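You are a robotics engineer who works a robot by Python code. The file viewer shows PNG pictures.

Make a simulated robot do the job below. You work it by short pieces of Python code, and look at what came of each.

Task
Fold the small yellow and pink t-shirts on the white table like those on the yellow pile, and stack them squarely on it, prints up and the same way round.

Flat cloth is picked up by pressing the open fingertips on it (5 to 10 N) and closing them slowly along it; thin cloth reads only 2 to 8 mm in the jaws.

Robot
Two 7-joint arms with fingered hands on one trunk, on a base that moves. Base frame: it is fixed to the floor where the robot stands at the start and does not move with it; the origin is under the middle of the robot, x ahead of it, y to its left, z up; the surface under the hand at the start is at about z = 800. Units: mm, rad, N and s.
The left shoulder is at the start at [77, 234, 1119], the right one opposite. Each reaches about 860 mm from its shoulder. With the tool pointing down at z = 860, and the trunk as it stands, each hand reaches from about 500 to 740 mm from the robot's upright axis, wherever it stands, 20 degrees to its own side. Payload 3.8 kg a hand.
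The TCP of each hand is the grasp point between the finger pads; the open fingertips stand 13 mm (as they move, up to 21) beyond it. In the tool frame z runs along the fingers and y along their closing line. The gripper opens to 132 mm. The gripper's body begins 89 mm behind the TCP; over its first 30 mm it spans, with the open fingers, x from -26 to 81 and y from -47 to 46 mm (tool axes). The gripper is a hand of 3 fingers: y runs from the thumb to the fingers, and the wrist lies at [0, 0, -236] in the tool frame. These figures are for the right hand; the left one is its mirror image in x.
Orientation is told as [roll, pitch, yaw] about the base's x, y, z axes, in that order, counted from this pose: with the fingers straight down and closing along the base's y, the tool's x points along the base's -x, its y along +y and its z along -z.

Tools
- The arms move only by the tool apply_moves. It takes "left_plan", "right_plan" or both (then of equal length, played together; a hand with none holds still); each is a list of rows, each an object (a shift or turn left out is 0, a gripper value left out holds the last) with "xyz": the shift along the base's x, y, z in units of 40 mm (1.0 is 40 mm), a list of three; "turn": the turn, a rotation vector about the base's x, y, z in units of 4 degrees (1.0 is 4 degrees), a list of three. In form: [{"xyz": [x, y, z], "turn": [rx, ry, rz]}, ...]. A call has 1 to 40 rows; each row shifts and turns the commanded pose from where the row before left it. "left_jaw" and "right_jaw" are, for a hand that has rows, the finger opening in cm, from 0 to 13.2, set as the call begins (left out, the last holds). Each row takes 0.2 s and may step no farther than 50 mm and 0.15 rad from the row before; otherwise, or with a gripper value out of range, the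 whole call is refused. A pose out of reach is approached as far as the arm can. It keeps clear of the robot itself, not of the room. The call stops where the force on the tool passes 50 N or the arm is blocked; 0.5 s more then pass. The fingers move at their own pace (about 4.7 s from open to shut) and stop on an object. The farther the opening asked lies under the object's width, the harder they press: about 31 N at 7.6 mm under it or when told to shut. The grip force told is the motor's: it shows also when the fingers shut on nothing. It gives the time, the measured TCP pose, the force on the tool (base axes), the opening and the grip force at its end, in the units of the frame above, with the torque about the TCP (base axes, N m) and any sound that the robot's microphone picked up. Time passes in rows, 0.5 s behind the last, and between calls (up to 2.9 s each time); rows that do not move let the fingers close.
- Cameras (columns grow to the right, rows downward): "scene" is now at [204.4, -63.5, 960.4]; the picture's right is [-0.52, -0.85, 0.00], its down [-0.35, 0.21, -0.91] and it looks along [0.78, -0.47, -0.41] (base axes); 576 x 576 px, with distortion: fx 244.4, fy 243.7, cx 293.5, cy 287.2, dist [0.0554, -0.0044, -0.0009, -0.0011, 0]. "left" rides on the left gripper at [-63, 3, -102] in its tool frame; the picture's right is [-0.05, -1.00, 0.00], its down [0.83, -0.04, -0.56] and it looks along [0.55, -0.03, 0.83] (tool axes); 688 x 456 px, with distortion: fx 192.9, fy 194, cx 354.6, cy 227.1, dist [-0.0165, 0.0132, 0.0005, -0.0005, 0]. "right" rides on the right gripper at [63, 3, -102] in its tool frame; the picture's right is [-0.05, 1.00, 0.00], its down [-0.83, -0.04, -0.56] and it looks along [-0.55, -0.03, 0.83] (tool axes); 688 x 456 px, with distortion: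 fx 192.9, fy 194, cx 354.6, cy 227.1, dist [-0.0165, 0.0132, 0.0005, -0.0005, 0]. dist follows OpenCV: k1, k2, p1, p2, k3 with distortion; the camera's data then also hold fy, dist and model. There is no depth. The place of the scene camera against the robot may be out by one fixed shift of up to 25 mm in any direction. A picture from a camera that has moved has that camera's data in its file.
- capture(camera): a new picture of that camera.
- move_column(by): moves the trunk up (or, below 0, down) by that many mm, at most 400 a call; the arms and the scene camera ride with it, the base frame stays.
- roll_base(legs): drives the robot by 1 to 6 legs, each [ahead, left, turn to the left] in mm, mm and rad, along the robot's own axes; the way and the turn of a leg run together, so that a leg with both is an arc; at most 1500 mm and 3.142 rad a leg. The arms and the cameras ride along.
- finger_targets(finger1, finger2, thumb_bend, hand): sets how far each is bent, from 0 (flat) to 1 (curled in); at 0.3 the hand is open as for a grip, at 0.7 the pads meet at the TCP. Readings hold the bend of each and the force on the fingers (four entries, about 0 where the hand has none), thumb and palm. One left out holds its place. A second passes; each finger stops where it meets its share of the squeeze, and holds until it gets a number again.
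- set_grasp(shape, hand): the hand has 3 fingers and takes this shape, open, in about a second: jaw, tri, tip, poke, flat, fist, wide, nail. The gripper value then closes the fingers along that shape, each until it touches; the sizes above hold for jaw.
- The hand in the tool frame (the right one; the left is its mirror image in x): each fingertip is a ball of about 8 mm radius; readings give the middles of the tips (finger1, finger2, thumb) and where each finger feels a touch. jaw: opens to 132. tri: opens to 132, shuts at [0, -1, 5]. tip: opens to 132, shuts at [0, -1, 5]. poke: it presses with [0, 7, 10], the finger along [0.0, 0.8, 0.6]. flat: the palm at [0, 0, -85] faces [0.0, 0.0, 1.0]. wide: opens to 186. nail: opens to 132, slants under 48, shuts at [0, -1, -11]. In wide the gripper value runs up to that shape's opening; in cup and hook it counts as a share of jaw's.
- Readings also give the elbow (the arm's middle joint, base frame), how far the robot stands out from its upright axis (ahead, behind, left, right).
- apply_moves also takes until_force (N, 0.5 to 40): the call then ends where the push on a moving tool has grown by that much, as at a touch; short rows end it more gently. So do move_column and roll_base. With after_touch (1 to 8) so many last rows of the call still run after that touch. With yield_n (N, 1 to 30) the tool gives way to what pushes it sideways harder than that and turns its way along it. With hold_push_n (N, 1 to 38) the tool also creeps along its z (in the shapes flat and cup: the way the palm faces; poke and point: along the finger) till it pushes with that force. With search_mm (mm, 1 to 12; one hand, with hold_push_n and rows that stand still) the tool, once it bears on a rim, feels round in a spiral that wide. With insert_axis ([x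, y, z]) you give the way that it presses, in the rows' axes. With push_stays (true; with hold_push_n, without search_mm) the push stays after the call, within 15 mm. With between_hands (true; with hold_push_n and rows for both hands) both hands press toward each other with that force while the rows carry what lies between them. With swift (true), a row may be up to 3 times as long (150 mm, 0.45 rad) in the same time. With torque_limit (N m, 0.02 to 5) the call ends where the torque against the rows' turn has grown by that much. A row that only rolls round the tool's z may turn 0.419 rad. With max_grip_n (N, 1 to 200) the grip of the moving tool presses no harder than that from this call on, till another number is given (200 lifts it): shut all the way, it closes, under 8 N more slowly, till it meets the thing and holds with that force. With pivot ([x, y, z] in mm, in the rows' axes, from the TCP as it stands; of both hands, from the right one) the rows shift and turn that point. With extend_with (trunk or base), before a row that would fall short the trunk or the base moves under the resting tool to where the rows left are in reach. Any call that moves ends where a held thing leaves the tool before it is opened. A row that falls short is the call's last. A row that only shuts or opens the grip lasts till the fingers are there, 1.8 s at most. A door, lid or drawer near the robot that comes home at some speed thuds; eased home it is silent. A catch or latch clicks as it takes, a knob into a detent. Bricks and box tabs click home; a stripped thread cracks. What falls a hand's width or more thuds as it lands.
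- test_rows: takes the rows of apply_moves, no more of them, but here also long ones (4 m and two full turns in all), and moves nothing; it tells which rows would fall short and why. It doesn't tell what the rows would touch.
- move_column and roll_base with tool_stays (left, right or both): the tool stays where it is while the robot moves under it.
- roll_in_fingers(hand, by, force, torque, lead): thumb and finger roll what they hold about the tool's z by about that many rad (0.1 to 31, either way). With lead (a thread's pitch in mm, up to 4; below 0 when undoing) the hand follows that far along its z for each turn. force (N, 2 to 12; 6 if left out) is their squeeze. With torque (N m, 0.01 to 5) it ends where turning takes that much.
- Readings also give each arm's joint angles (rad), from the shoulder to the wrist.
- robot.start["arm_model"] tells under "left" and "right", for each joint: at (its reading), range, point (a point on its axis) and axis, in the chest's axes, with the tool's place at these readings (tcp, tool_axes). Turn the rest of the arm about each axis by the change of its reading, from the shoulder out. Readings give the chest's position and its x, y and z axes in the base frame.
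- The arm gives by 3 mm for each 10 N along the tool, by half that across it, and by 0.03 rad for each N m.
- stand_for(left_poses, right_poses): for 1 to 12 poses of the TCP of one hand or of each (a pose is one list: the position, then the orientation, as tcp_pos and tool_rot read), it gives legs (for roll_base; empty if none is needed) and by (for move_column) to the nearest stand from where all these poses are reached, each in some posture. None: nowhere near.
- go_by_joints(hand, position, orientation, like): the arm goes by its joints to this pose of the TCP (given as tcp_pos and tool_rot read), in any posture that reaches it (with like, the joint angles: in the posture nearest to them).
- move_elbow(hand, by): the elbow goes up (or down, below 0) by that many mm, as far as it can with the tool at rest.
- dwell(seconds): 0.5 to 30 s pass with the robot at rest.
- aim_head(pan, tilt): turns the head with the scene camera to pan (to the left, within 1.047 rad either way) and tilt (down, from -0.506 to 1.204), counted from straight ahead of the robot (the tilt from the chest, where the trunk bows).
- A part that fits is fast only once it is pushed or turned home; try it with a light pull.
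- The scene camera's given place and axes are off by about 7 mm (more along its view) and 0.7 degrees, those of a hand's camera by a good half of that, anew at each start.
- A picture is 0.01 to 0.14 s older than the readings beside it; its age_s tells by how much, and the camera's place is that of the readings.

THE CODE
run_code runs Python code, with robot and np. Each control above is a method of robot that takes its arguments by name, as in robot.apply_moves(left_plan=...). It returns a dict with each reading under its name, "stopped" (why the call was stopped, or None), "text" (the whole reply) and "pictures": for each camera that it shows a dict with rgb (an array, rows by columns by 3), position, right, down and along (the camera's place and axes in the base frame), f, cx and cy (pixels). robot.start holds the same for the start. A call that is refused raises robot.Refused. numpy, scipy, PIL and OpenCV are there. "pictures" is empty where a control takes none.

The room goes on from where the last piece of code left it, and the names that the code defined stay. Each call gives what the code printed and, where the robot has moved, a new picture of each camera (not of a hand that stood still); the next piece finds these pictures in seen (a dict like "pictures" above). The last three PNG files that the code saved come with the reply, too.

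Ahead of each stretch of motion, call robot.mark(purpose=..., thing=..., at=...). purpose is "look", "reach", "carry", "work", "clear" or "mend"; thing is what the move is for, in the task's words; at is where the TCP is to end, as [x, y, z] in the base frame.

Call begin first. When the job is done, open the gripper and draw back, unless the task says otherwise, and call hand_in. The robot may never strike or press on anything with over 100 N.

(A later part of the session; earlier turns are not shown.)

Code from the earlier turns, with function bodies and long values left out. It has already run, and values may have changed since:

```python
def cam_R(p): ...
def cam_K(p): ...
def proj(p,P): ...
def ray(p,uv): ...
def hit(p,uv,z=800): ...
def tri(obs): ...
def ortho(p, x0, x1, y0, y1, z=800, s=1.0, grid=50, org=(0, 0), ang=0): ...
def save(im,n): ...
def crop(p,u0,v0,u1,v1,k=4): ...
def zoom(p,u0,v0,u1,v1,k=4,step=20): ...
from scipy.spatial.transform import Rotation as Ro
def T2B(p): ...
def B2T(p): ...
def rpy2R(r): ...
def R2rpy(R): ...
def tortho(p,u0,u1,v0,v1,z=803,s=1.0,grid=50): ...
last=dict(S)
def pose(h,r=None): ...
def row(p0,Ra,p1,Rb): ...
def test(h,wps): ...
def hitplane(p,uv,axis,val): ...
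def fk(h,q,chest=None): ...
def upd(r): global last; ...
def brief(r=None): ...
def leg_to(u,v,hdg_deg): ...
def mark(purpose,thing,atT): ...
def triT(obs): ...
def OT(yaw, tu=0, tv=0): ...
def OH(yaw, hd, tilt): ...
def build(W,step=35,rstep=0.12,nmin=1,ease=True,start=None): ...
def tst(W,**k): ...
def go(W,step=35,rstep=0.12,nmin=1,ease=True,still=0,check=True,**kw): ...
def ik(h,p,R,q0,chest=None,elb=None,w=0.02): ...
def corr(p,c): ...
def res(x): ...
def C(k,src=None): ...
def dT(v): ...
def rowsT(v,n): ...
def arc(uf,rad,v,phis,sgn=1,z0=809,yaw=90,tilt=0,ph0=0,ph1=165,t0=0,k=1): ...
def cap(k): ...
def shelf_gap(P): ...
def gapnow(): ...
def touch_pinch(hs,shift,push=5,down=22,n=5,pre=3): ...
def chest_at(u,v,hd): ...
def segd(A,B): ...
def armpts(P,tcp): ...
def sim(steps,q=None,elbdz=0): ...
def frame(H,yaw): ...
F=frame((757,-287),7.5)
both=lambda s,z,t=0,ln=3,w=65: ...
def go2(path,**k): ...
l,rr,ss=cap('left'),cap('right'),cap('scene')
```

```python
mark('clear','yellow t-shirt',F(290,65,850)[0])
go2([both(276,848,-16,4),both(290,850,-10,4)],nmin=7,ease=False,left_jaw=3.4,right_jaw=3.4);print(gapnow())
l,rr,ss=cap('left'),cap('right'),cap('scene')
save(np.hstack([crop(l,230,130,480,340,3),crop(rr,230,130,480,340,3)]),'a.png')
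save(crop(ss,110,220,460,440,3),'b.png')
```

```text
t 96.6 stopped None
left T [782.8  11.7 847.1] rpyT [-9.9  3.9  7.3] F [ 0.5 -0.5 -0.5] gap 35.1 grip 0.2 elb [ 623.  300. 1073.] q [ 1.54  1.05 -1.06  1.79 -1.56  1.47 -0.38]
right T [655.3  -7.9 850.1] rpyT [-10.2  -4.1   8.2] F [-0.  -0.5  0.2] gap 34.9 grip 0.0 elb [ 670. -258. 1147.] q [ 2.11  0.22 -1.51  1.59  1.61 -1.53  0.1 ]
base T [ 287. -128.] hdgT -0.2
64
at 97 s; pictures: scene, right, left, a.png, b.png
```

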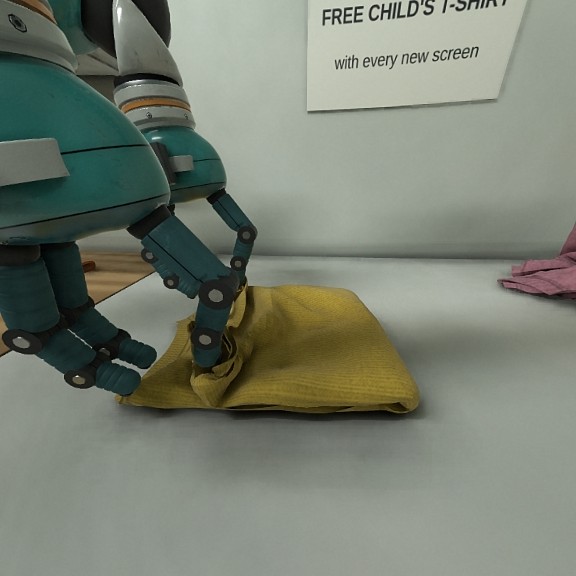

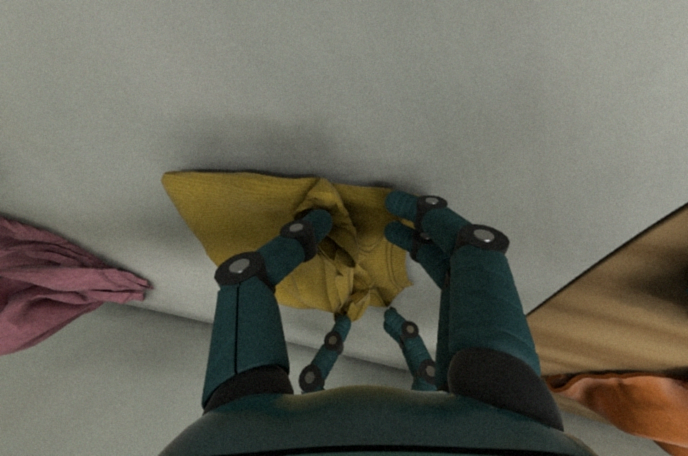

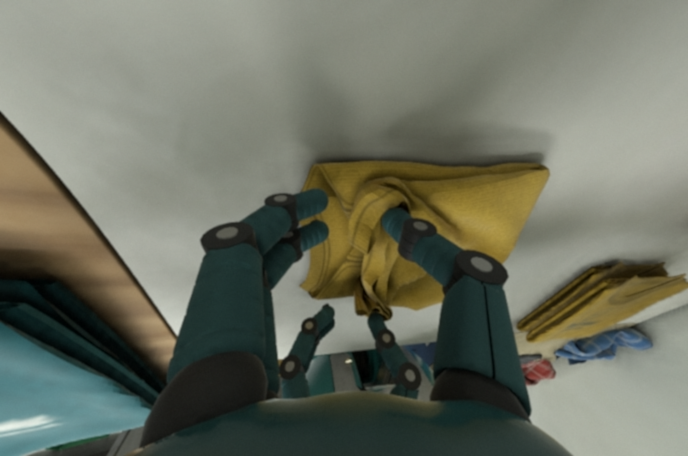

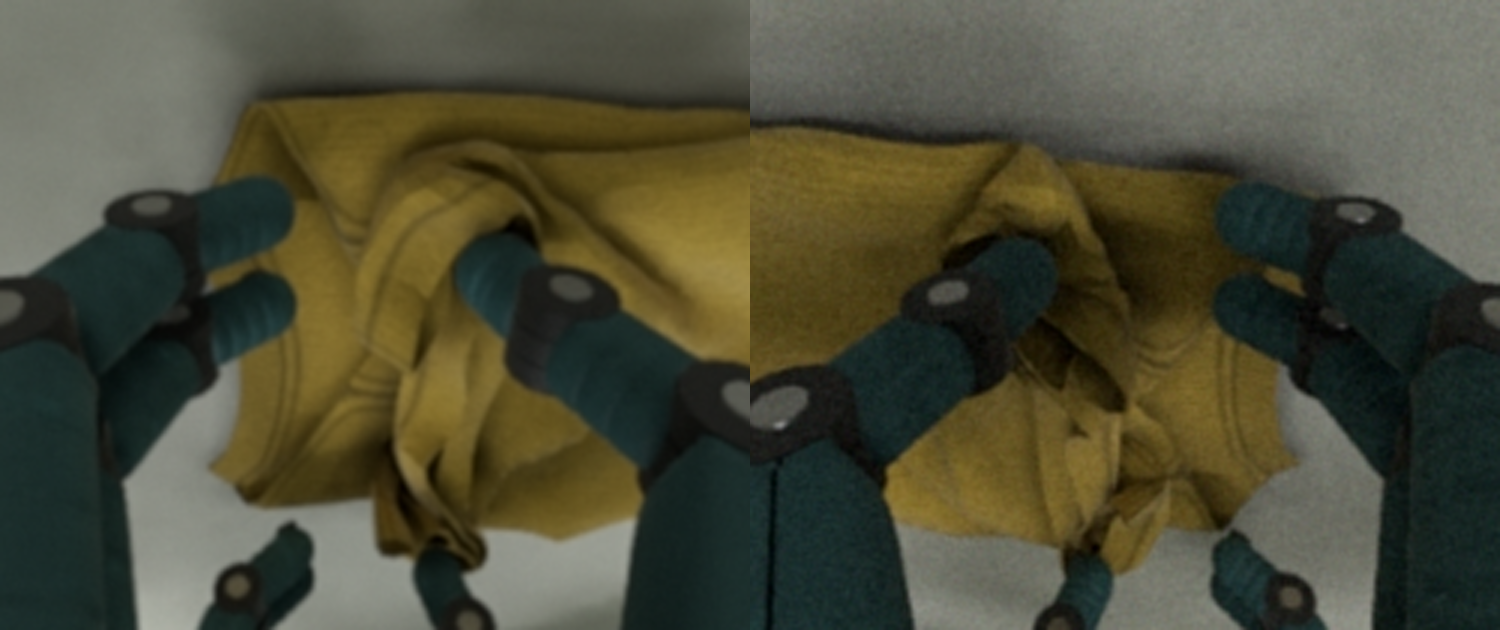

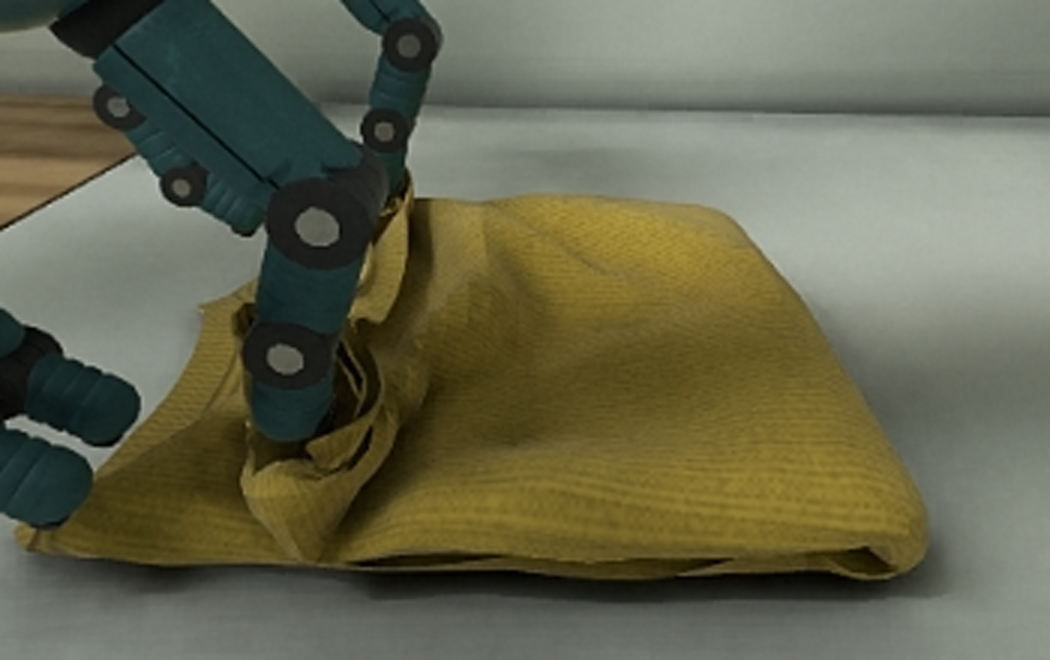

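```python
mark('work','yellow t-shirt, lay the hem flat',F(280,65,835)[0])
b2=lambda s,z,t=0,ln=4,w=60:(F(s+3,w+2,z-2,t,-ln),F(s,-w+2,z,t,ln))
go2([both(296,862,-6,4),both(285,885,-3,4),b2(235,888,0,5),b2(210,868,0,5),b2(212,850,0,5),b2(245,848,0,5),b2(272,844,-3,5)],step=16);print(gapnow())
l,rr,ss=cap('left'),cap('right'),cap('scene')
save(np.hstack([crop(l,230,130,480,340,3),crop(rr,230,130,480,340,3)]),'a.png')
save(crop(ss,90,220,460,440,3),'b.png')
```

```text
t 100.1 stopped None
left T [783.2  -6.2 841.2] rpyT [-3.1  5.   7.2] F [ 0.6 -0.3 -0.1] gap 35.1 grip 0.1 elb [ 645.  264. 1073.] q [ 1.61  0.94 -1.12  1.71 -1.59  1.57 -0.32]
right T [663.7 -24.8 843.2] rpyT [-2.7 -4.9  7.7] F [-0.2 -0.2  0.1] gap 34.8 grip 0.0 elb [ 682. -308. 1138.] q [ 2.04  0.35 -1.49  1.74  1.53 -1.42  0.12]
base T [ 287. -128.] hdgT -0.2
73
at 100 s; pictures: scene, right, left, a.png, b.png
```

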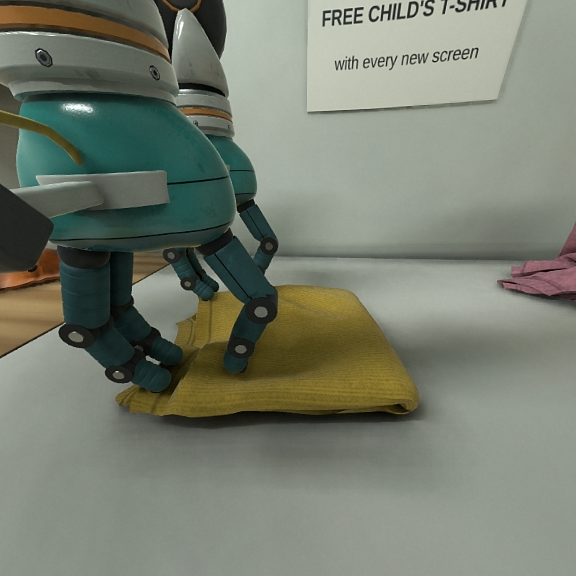

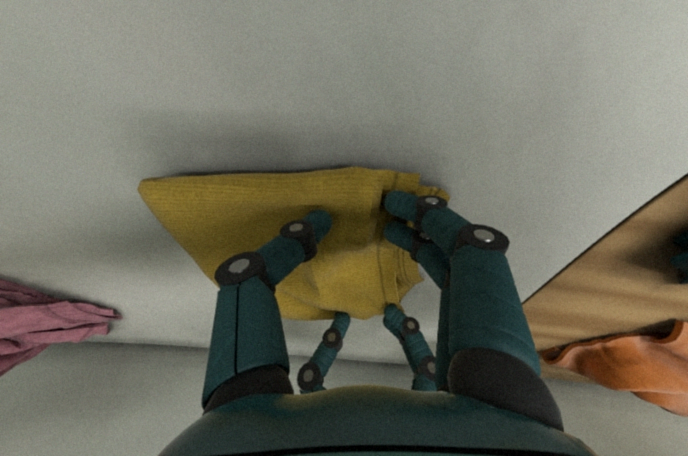

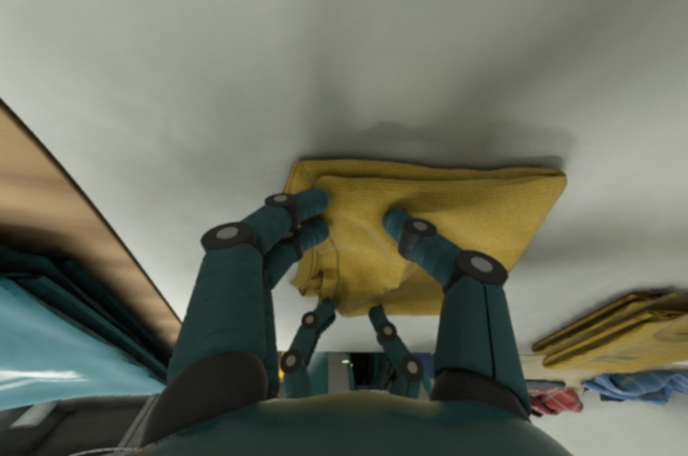

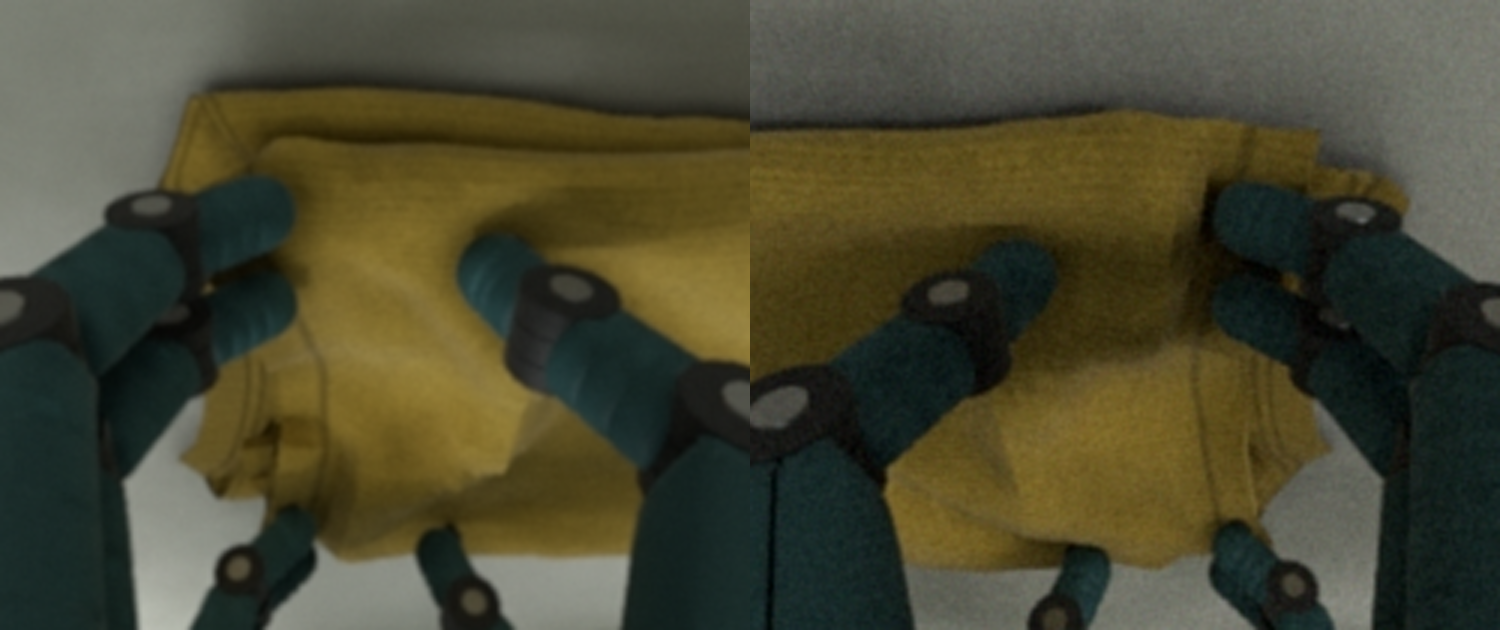

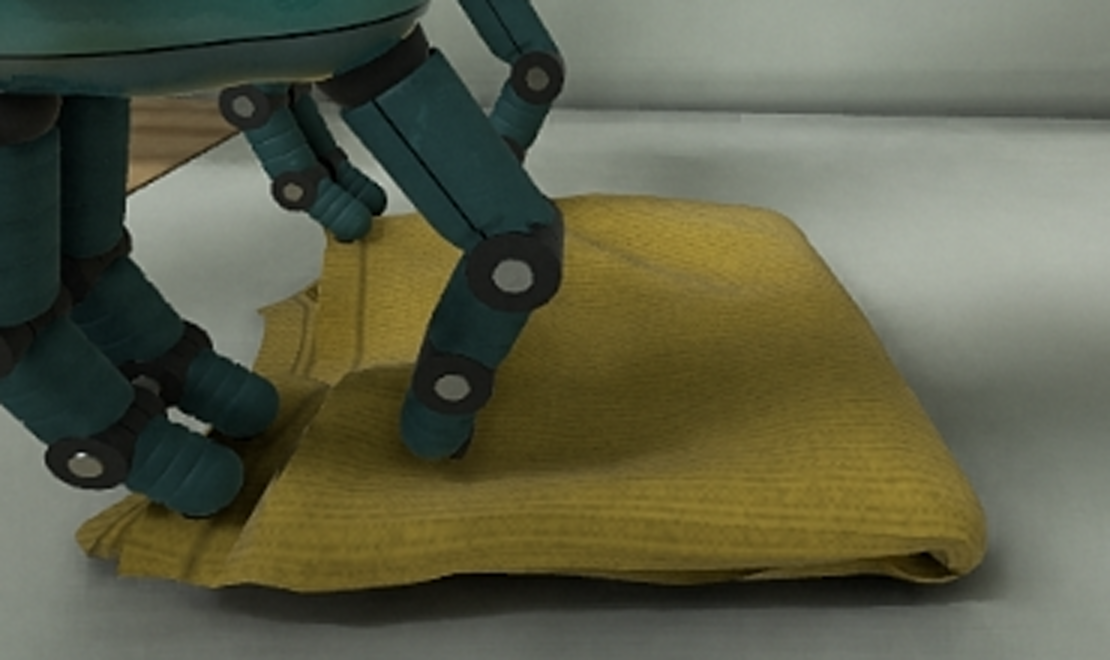

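```python
mark('reach','folded yellow t-shirt, fold end',F(118,62,818)[0])
b3=lambda s,z,t=0,ln=4,w=62:(F(s,w+1,z,t,-ln),F(s,-w+1,z,t,ln))
go2([b3(270,868,-2),b3(200,900),b3(130,885)],step=28)
l,rr,ss=cap('left'),cap('right'),cap('scene')
save(tortho(rr,600,860,-260,100,z=815,s=3,grid=20),'a.png')
save(tortho(l,600,860,-260,100,z=815,s=3,grid=20),'b.png')
```

```text
t 102.3 stopped None
left T [ 801.7 -149.5  885.5] rpyT [0.1 4.1 7.4] F [0.5 0.1 0.1] gap 35.1 grip 0.1 elb [ 688.  120. 1097.] q [ 1.85  0.52 -1.16  1.35 -1.59  1.68 -0.22]
right T [ 680.1 -166.9  885.7] rpyT [-0.2 -3.9  7.5] F [0.1 0.1 0.1] gap 34.8 grip 0.0 elb [ 668. -465. 1160.] q [ 1.98  0.85 -1.41  2.11  1.58 -1.44 -0.01]
base T [ 287. -128.] hdgT -0.2
at 102 s; pictures: scene, right, left, a.png, b.png
```

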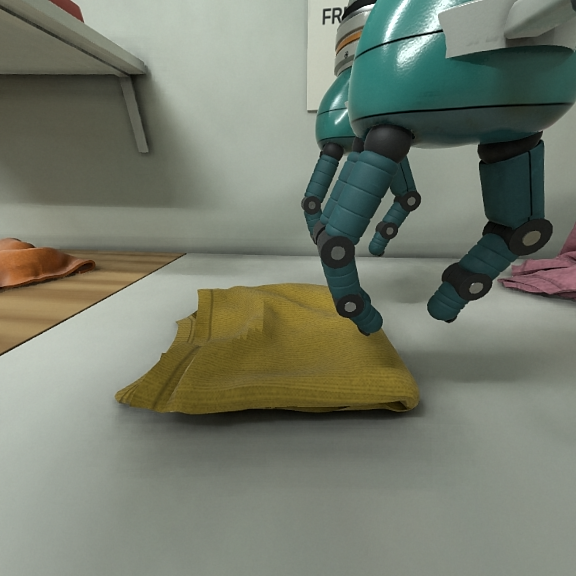

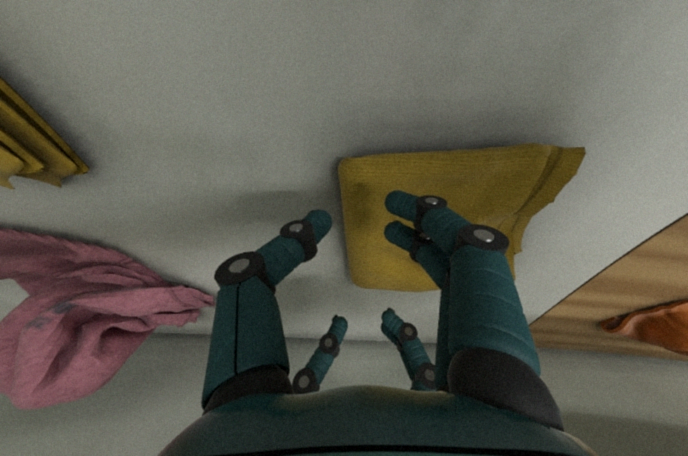

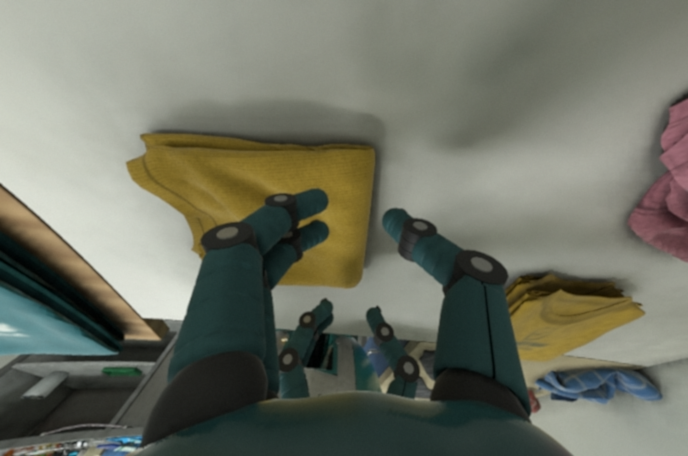

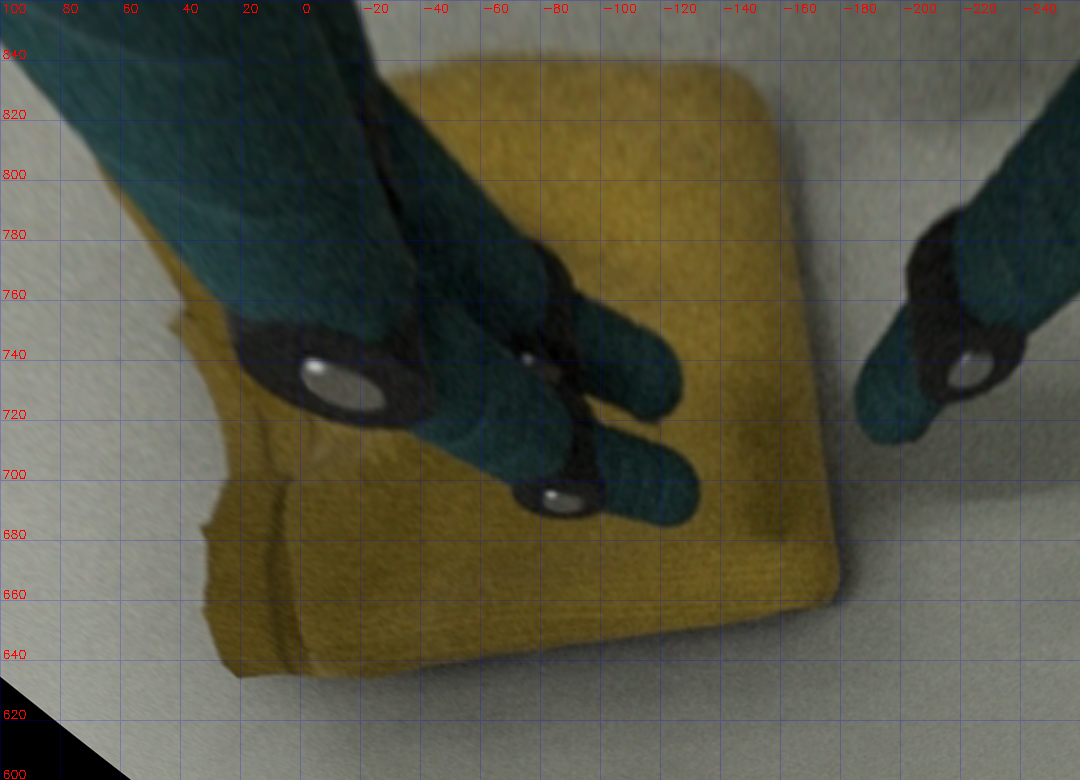

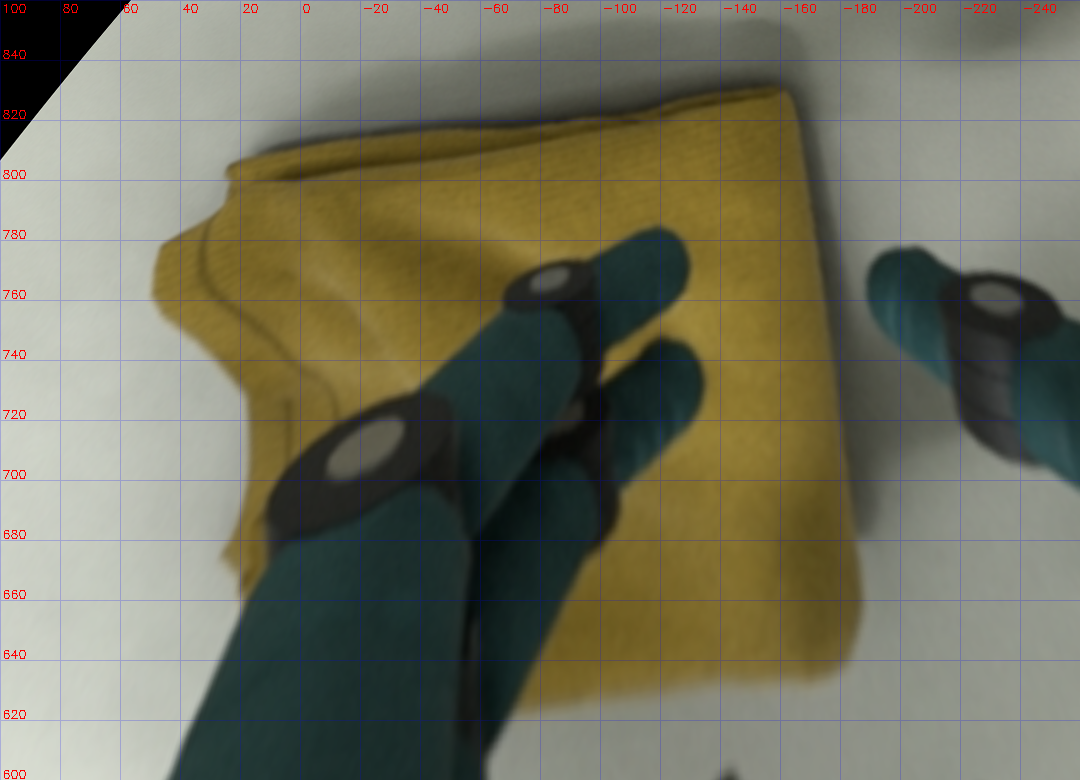

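```python
G=frame((592,-513),93)   # s toward the robot, c to the left
def g2(s,z,t=0,ln=4,w=62,dc=0): return (G(s,w+dc,z,t,-ln),G(s,-w+dc,z,t,ln))
print(g2(-90,1040)[0][0],g2(-90,1040)[1][0])
for base in [(270,-110,-20),(255,-100,-35),(240,-90,-50)]:
    print('=====')
    q={'left':np.array([2.2,.45,-1.1,1.2,-1.6,1.7,1.8]),'right':np.array([2.07,1.08,-1.2,1.24,1.86,-1.65,-2.7])}
    sim([(base,)+g2(-90,1050,-10),(base,)+g2(0,950,-28),(base,)+g2(90,855,-42)],q)
```

```text
[np.float64(678.6318288408492), np.float64(-446.37473278335153), 1040] [np.float64(685.1214874149742), np.float64(-570.2047950929186), 1040]
=====
(270, -110, -20)
   left [ 679. -446. 1050.] e=0,0.00 q=[ 2.28  0.13 -1.07  0.93 -1.68  1.8   1.68] elb=[ 638. -144. 1200.] shelf=325
   right [ 685. -570. 1050.] e=0,0.00 q=[ 1.96  1.41 -1.16  1.59  1.84 -1.64 -2.87] elb=[ 364. -653. 1200.]  arms=139
(270, -110, -20)
   left [ 589. -451.  950.] e=0,0.00 q=[ 2.14 -0.04 -1.21  1.31 -1.99  1.85  2.12] elb=[ 615. -176. 1138.] shelf=340
   right [ 595. -575.  950.] e=1,0.00 q=[ 2.93  1.96 -2.57  2.19  1.64 -0.93 -2.84] elb=[ 195. -662. 1197.]  arms=138
(270, -110, -20)
   left [ 499. -456.  855.] e=0,0.00 q=[ 2.05 -0.39 -1.42  1.19 -2.21  1.92  2.34] elb=[ 527. -219. 1074.] shelf=358
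   right [ 505. -580.  855.] e=2,0.01 q=[ 2.34  2.39 -2.44  2.41  1.25 -0.5  -3.  ] elb=[  70. -616. 1135.]  arms=136
=====
(255, -100, -35)
   left [ 679. -446. 1050.] e=0,0.00 q=[ 2.17  0.5  -1.13  1.24 -1.61  1.82  1.88] elb=[ 695. -150. 1200.] shelf=311
   right [ 685. -570. 1050.] e=5,0.02 q=[ 1.98  0.89 -0.99  1.2   1.63 -1.75 -3.  ] elb=[ 362. -600. 1174.]  arms=136
(255, -100, -35)
   left [ 589. -451.  950.] e=0,0.00 q=[ 2.06  0.25 -1.23  1.52 -1.93  1.92  2.28] elb=[ 657. -203. 1138.] shelf=334
   right [ 595. -575.  950.] e=0,0.00 q=[ 1.6   1.4  -1.02  1.93  1.61 -1.14 -2.87] elb=[ 194. -660. 1138.]  arms=138
(255, -100, -35)
   left [ 499. -456.  855.] e=0,0.00 q=[ 1.97 -0.12 -1.44  1.37 -2.14  2.    2.5 ] elb=[ 562. -254. 1074.] shelf=343
   right [ 505. -580.  855.] e=0,0.00 q=[ 0.57  1.54 -0.35  2.21  1.34 -0.7  -2.95] elb=[  54. -636. 1074.]  arms=138
=====
(240, -90, -50)
   left [ 679. -446. 1050.] e=0,0.00 q=[ 2.09  0.87 -1.14  1.51 -1.54  1.85  2.02] elb=[ 736. -162. 1200.] shelf=319
   right [ 685. -570. 1050.] e=39,0.14 q=[ 2.1   0.53 -1.08  1.01  1.58 -1.63 -3.  ] elb=[ 318. -540. 1183.]  arms=117
(240, -90, -50)
   left [ 589. -451.  950.] e=0,0.00 q=[ 1.97  0.58 -1.23  1.74 -1.87  1.98  2.44] elb=[ 691. -233. 1138.] shelf=346
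   right [ 595. -575.  950.] e=3,0.02 q=[ 1.82  0.95 -1.15  1.59  1.6  -1.17 -3.  ] elb=[ 187. -614. 1128.]  arms=136
(240, -90, -50)
   left [ 499. -456.  855.] e=0,0.00 q=[ 1.97  0.19 -1.51  1.59 -1.98  2.01  2.71] elb=[ 590. -298. 1095.] shelf=351
   right [ 505. -580.  855.] e=1,0.01 q=[ 1.5   1.29 -1.25  1.97  1.42 -0.63 -3.  ] elb=[  57. -620. 1095.]  arms=136
at 102 s; pictures: none, as the robot has not moved
```

```python
def yawed(w,d): return (w[0],Ro.from_rotvec(np.radians(d)*-w[1][:,2]).as_matrix()@w[1])
go({'left':[F(127,64,850,10,-3),F(126,64,836,10,-3)],'right':[yawed(F(130,-59,852,10,3),-9),yawed(F(129,-59,839,10,3),-10)]},step=14)
mark('carry','folded yellow t-shirt, pinch the fold',F(136,64,820)[0])
sh=[-0.13*14,14,0]
touch_pinch(['left','right'],{'left':sh,'right':sh},push=6,n=7,pre=4,down=27)
print(last['left_fingertips'],last['right_fingertips'])
l,rr,ss=cap('left'),cap('right'),cap('scene')
save(np.hstack([crop(l,260,120,460,340,4),crop(rr,260,120,460,340,4)]),'b.png')
save(crop(ss,300,260,500,440,5),'a.png')
```

```text
t 103.6 stopped None
left T [ 805.  -153.8  836.1] rpyT [10.  3.  8.] F [ 0.8 -0.2  0.5] gap 35.1 grip 0.0 elb [ 685.   73. 1083.] q [ 1.86  0.37 -1.28  1.17 -1.66  1.72 -0.24]
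right T [ 681.8 -165.9  838.9] rpyT [10.5 -1.5 -2.7] F [-0.8  0.4  0.2] gap 34.8 grip 0.0 elb [ 655. -502. 1122.] q [ 1.82  0.94 -1.43  2.14  1.46 -1.23  0.09]
base T [ 287. -128.] hdgT -0.2
stopped in row 8 (right hand): the force on the tool changed by as much as was asked; the commanded pose now lies on the row's line, as far along as the tool got
t 107.2 stopped None
left T [ 803.7 -153.5  814.6] rpyT [10.   2.9  8. ] F [ 1.1 -0.5  5.1] gap 34.9 grip 0.1 elb [ 683.   71. 1071.] q [ 1.83  0.36 -1.3   1.16 -1.68  1.68 -0.25]
right T [ 681.9 -166.4  820. ] rpyT [10.3 -1.6 -2.7] F [-0.5 -1.2  8.5] gap 33.1 grip 0.0 elb [ 656. -501. 1110.] q [ 1.79  0.92 -1.45  2.13  1.41 -1.21  0.1 ]
base T [ 287. -128.] hdgT -0.2
t 109.8 stopped None
left T [ 802.2 -139.8  817. ] rpyT [10.  3.  8.] F [ 0.3 -0.5  5.4] gap 2.9 grip 31.0 elb [ 685.   88. 1072.] q [ 1.82  0.41 -1.3   1.22 -1.68  1.69 -0.24]
right T [ 680.8 -151.   821.2] rpyT [10.8 -1.8 -2.7] F [1.3 1.  3.9] gap 5.8 grip 31.0 elb [ 662. -488. 1107.] q [ 1.8   0.88 -1.44  2.12  1.4  -1.22  0.12]
base T [ 287. -128.] hdgT -0.2
[[-12.0, 6.7, 4.5], [12.2, 7.6, 5.2], [-1.0, -11.2, 3.6]] [[12.1, 9.1, 4.0], [-12.0, 8.7, 5.5], [0.3, -12.5, 4.2]]
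at 111 s; pictures: scene, right, left, b.png, a.png
```

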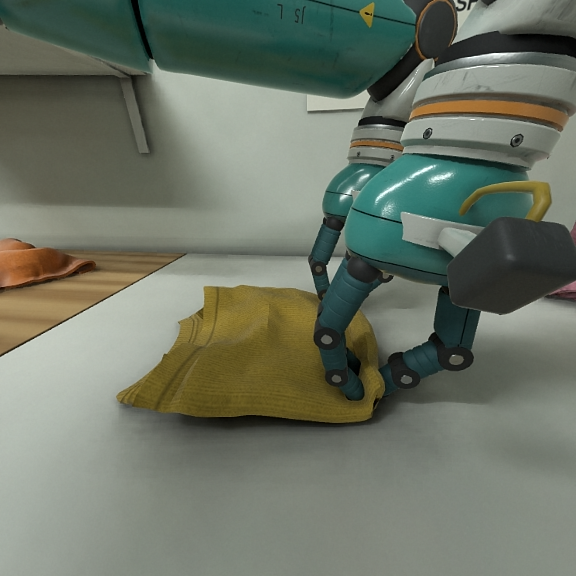

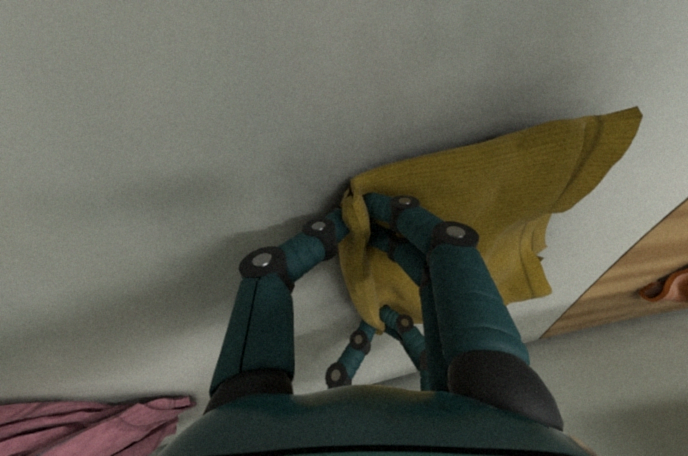

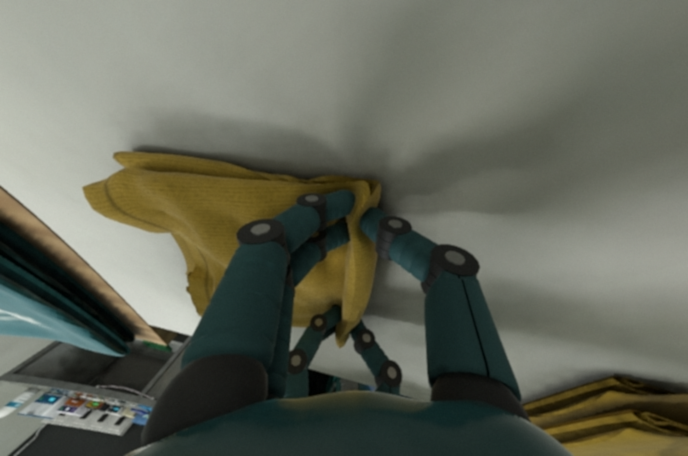

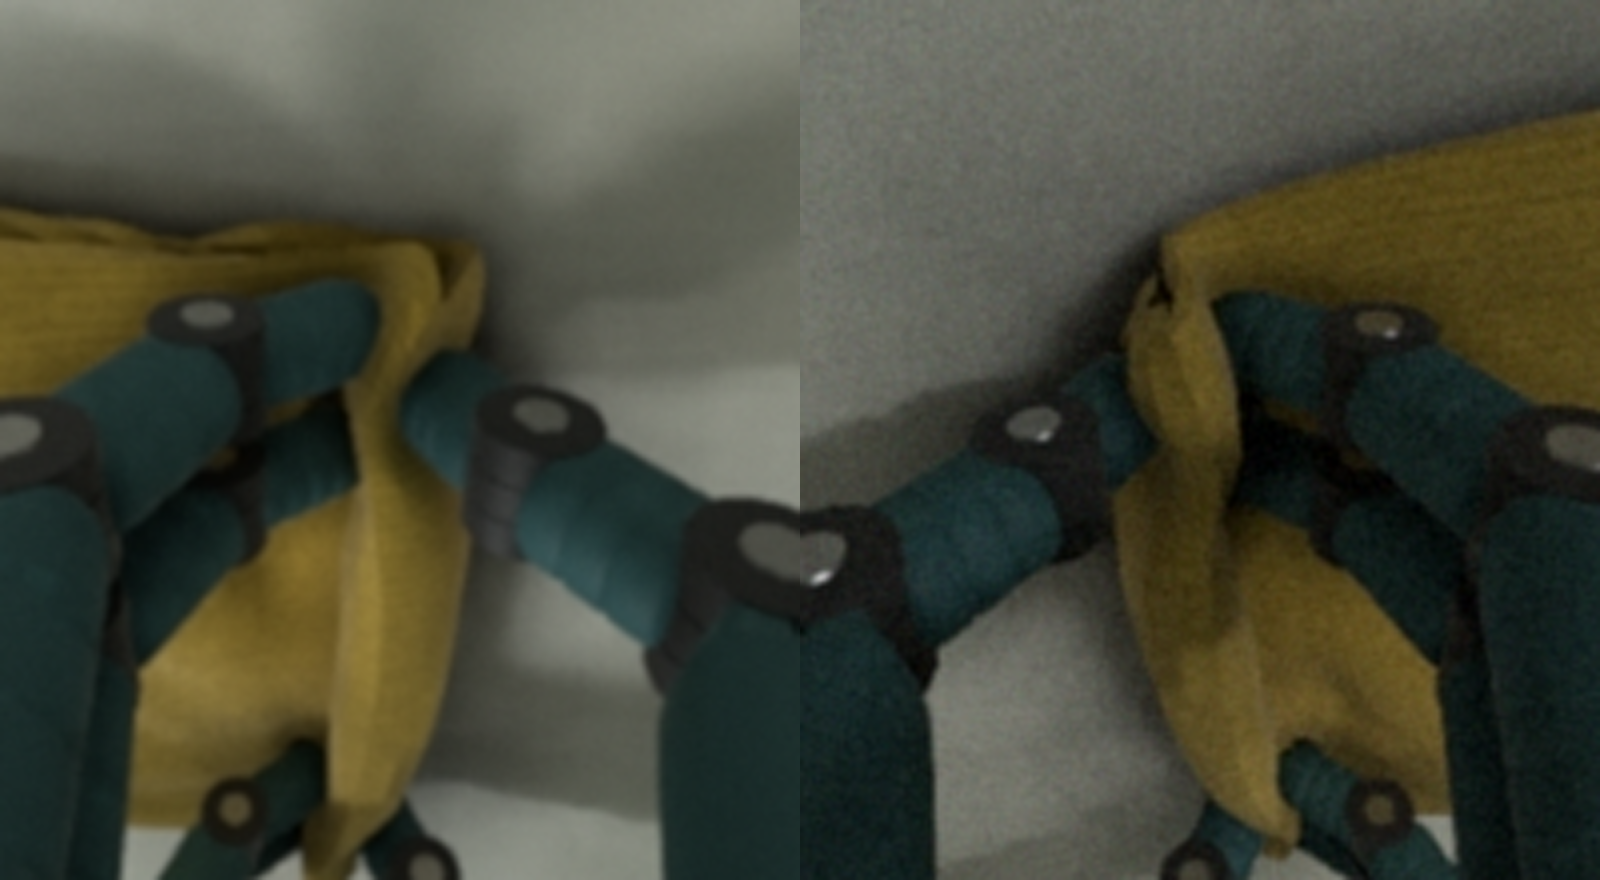

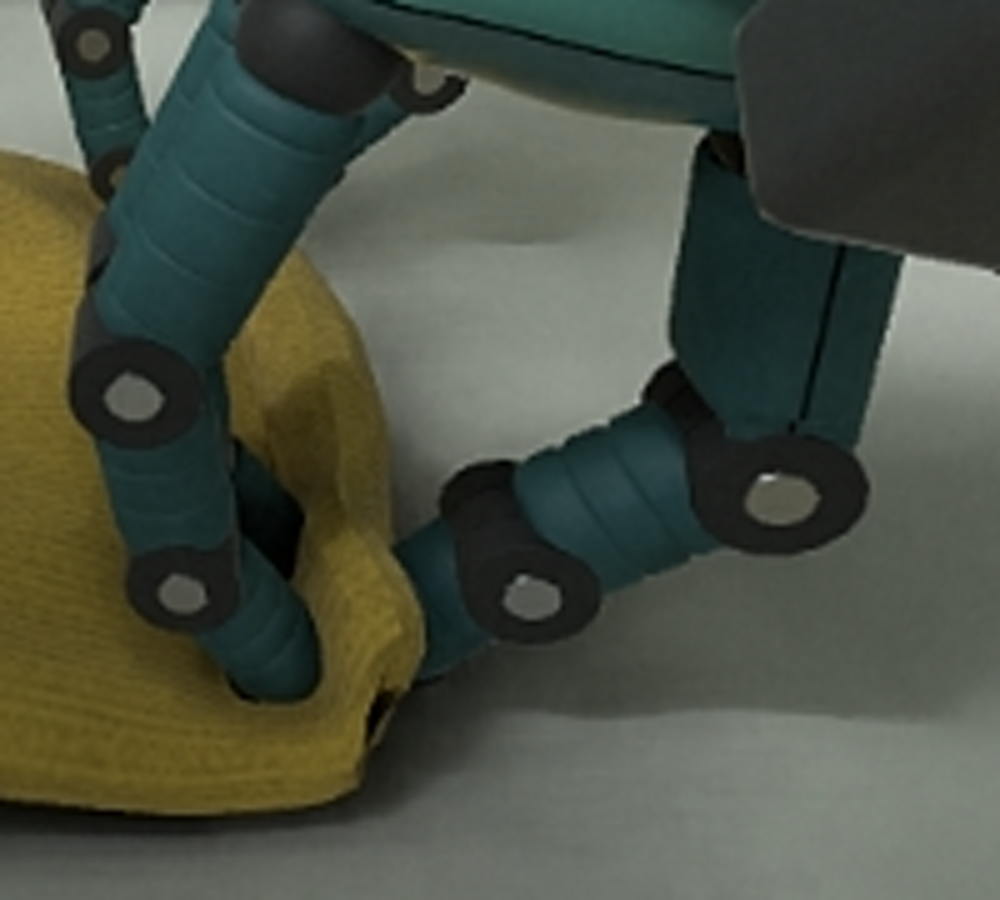

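```python
def pair(M,yaw,t=0,ln=4,w=61,dy=(0,-10),dz=(-2,2)):
    Fp=frame(M[:2],yaw)
    return (yawed(Fp(0,w,M[2]+dz[0],t,-ln),dy[0]),yawed(Fp(0,-w,M[2]+dz[1],t,ln),dy[1]))
mark('carry','folded yellow t-shirt, to the pile',[503,-518,856])
go2([pair([740,-135,850],5.5,8,3,dy=(2,-8)),pair([735,-112,930],6,3,dy=(2,-8)),pair([728,-95,1000],6,0,dy=(2,-8)),pair([720,-90,1050],8,0,dy=(2,-8))],step=22);print(gapnow())
ss=cap('scene');save(crop(ss,160,80,420,400,3),'a.png')
```

```text
t 115.1 stopped None
left T [ 780.2  -80.5 1045.3] rpyT [0.1 3.9 9.9] F [ 0.3 -0.2 -0.4] gap 2.9 grip 31.4 elb [ 665.  182. 1216.] q [ 2.16  0.81 -1.23  1.49 -1.23  1.78 -0.18]
right T [ 657.8  -99.2 1049.4] rpyT [ 0.3 -3.3 -0.4] F [ 0.1  0.3 -0.4] gap 5.7 grip 31.4 elb [ 660. -397. 1246.] q [ 2.28  0.7  -1.2   1.87  1.93 -1.66  0.14]
base T [ 287. -128.] hdgT -0.2
102
at 116 s; pictures: scene, right, left, a.png
```

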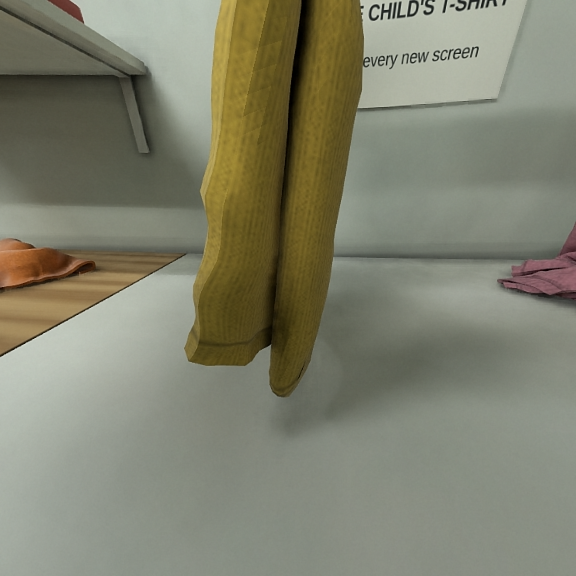

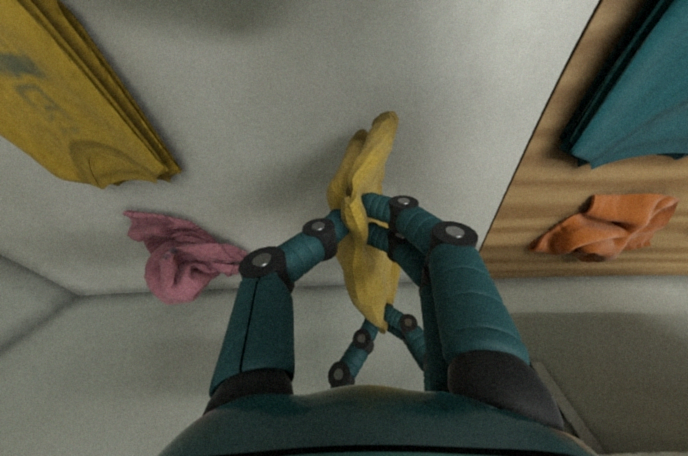

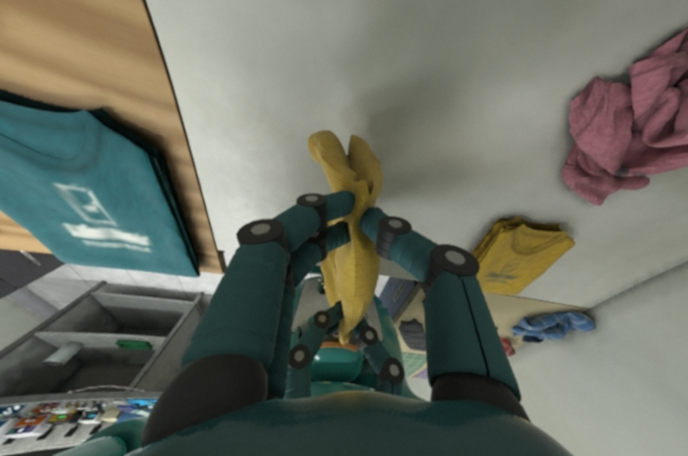

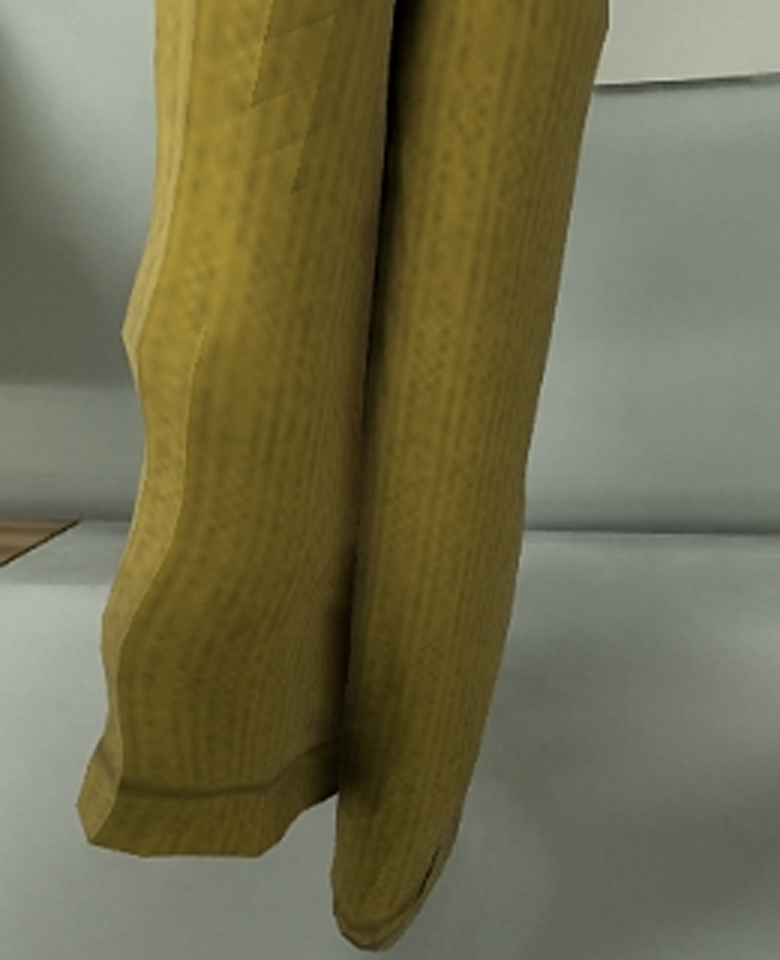

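```python
for uv in [(190,362),(245,365),(283,396)]: print(uv,[np.round(hitplane(ss,uv,0,u)) for u in (630,640)])
rr=cap('right');l=cap('left')
print(triT([(ss,(190,362)),(rr,(396,113))]),triT([(ss,(283,396)),(rr,(363,129))]))
B2=(262,-105,-28)
def dd(M,yaw,t=0,ln=4): return pair(M,yaw,t,ln,dy=(2,-8))
b0=(287,-128,0)
sim([(b0,)+dd([700,-170,1075],35),(b0,)+dd([660,-250,1080],60,-5),(B2,)+dd([680,-508,1075],93,-5),(B2,)+dd([590,-513,945],93,-20),(B2,)+dd([503,-518,856],93,-35)]);
```

```text
(190, 362) [array([630., -37., 859.]), array([640., -30., 850.])]
(245, 365) [array([630., -70., 860.]), array([640., -66., 850.])]
(283, 396) [array([630., -92., 837.]), array([640., -90., 826.])]
(array([618.5, -42.7, 869.4]), [array([-3.9,  0.8]), array([-1.4,  0.9])]) (array([642.5, -85. , 822.1]), [array([-6.4,  0.4]), array([-2.8,  0.7])])
(287, -128, 0)
   left [ 750. -135. 1073.] e=0,0.00 q=[ 2.17  0.68 -1.09  1.48 -1.25  1.84  0.44] elb=[ 672.  143. 1214.] shelf=110
   right [ 650. -205. 1077.] e=0,0.00 q=[ 2.1   0.99 -0.92  2.08  1.99 -1.82 -0.38] elb=[ 642. -497. 1216.]  arms=137
(287, -128, 0)
   left [ 690. -197. 1078.] e=0,0.00 q=[ 2.19  0.58 -1.02  1.66 -1.31  1.77  1.14] elb=[ 673.  110. 1216.] shelf=129
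   right [ 630. -303. 1082.] e=0,0.00 q=[ 2.03  1.34 -0.82  2.27  2.09 -1.83 -0.96] elb=[ 574. -587. 1218.]  arms=137
(262, -105, -28)
   left [ 677. -447. 1073.] e=0,0.00 q=[ 2.26  0.32 -1.09  1.   -1.55  1.83  1.77] elb=[ 665. -148. 1213.] shelf=317
   right [ 683. -569. 1077.] e=0,0.00 q=[ 2.11  1.08 -1.21  1.24  1.82 -1.79 -2.85] elb=[ 381. -612. 1215.]  arms=137
(262, -105, -28)
   left [ 587. -452.  943.] e=0,0.00 q=[ 2.09  0.16 -1.22  1.4  -1.85  1.8   2.22] elb=[ 650. -179. 1142.] shelf=330
   right [ 593. -574.  947.] e=0,0.00 q=[ 1.49  1.52 -0.89  1.98  1.67 -1.29 -2.69] elb=[ 225. -671. 1144.]  arms=137
(262, -105, -28)
   left [ 500. -457.  854.] e=0,0.00 q=[ 2.02 -0.18 -1.4   1.33 -2.09  1.89  2.46] elb=[ 565. -231. 1083.] shelf=347
   right [ 506. -579.  858.] e=0,0.00 q=[ 0.13  1.55  0.12  2.27  1.38 -0.86 -2.78] elb=[  78. -646. 1085.]  arms=136
at 120 s; pictures: none, as the robot has not moved
```

```python
go2([dd([735,-125,1075],35,-3),dd([785,-205,1085],80,-10),dd([848,-283,1085],121,-18)],step=20,rstep=0.09);print(gapnow())
r=upd(robot.roll_base(legs=[leg_to(*B2)]));brief(r)
r=upd(robot.aim_head(pan=-0.62,tilt=0.25))
l,rr,ss=cap('left'),cap('right'),cap('scene')
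```

```text
t 128.7 stopped None
left T [ 817.1 -230.5 1083.4] rpyT [-18.2   4.9 122.5] F [ 0.4 -0.3 -0.3] gap 2.7 grip 30.5 elb [ 639.   25. 1273.] q [ 2.47  0.38 -1.46  1.14 -1.4   1.64  1.86]
right T [ 880.1 -335.4 1087. ] rpyT [-17.6  -6.3 114.2] F [0. 0. 0.] gap 5.2 grip 31.5 elb [ 612. -557. 1188.] q [ 1.95  1.18 -0.96  1.46  1.72 -1.66 -2.77]
base T [ 287. -128.] hdgT -0.2
230
t 131.2 stopped None
left T [ 682.7 -443.1 1083.2] rpyT [-17.8   4.7  94.7] F [ 0.  -0.4 -0.4] gap 2.7 grip 30.3 elb [ 645. -136. 1273.] q [ 2.47  0.37 -1.46  1.13 -1.39  1.65  1.85]
right T [ 690.3 -564.8 1086.9] rpyT [-17.6  -6.2  86.4] F [-0.2 -0.2 -0.3] gap 5.2 grip 31.1 elb [ 349. -637. 1188.] q [ 1.95  1.18 -0.96  1.47  1.72 -1.66 -2.77]
base T [ 265. -103.] hdgT -27.7
at 133 s; pictures: scene, right, left
```

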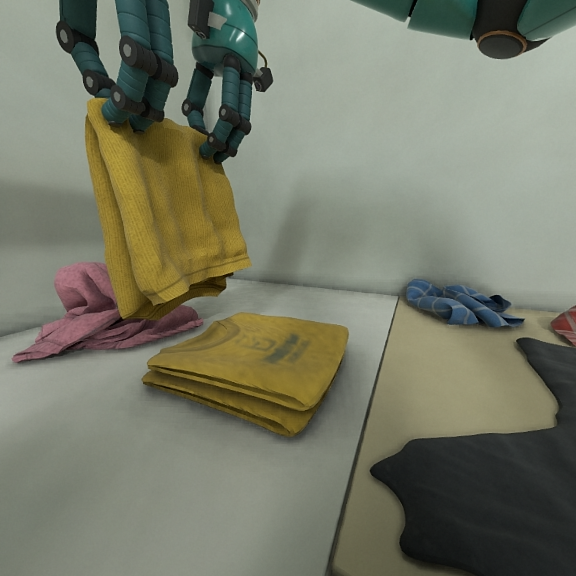

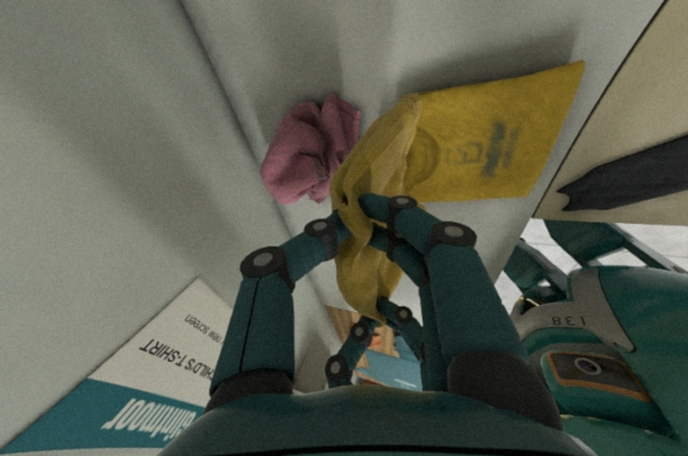

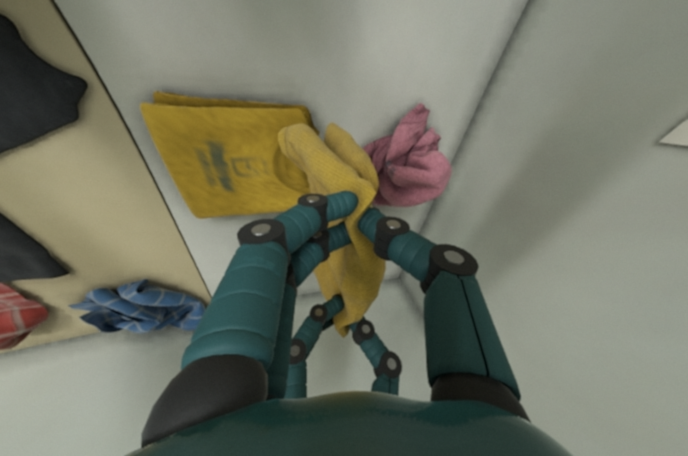

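```python
save(zoom(ss,80,220,360,450,4),'a.png')
save(np.hstack([zoom(l,260,90,400,230,5),zoom(rr,330,70,470,210,5)]),'b.png')
save(np.hstack([tortho(l,460,740,-640,-400,z=830,s=2.5,grid=20),tortho(rr,460,740,-640,-400,z=830,s=2.5,grid=20)]),'c.png')
```

```text
at 133 s; pictures: a.png, b.png, c.png
```

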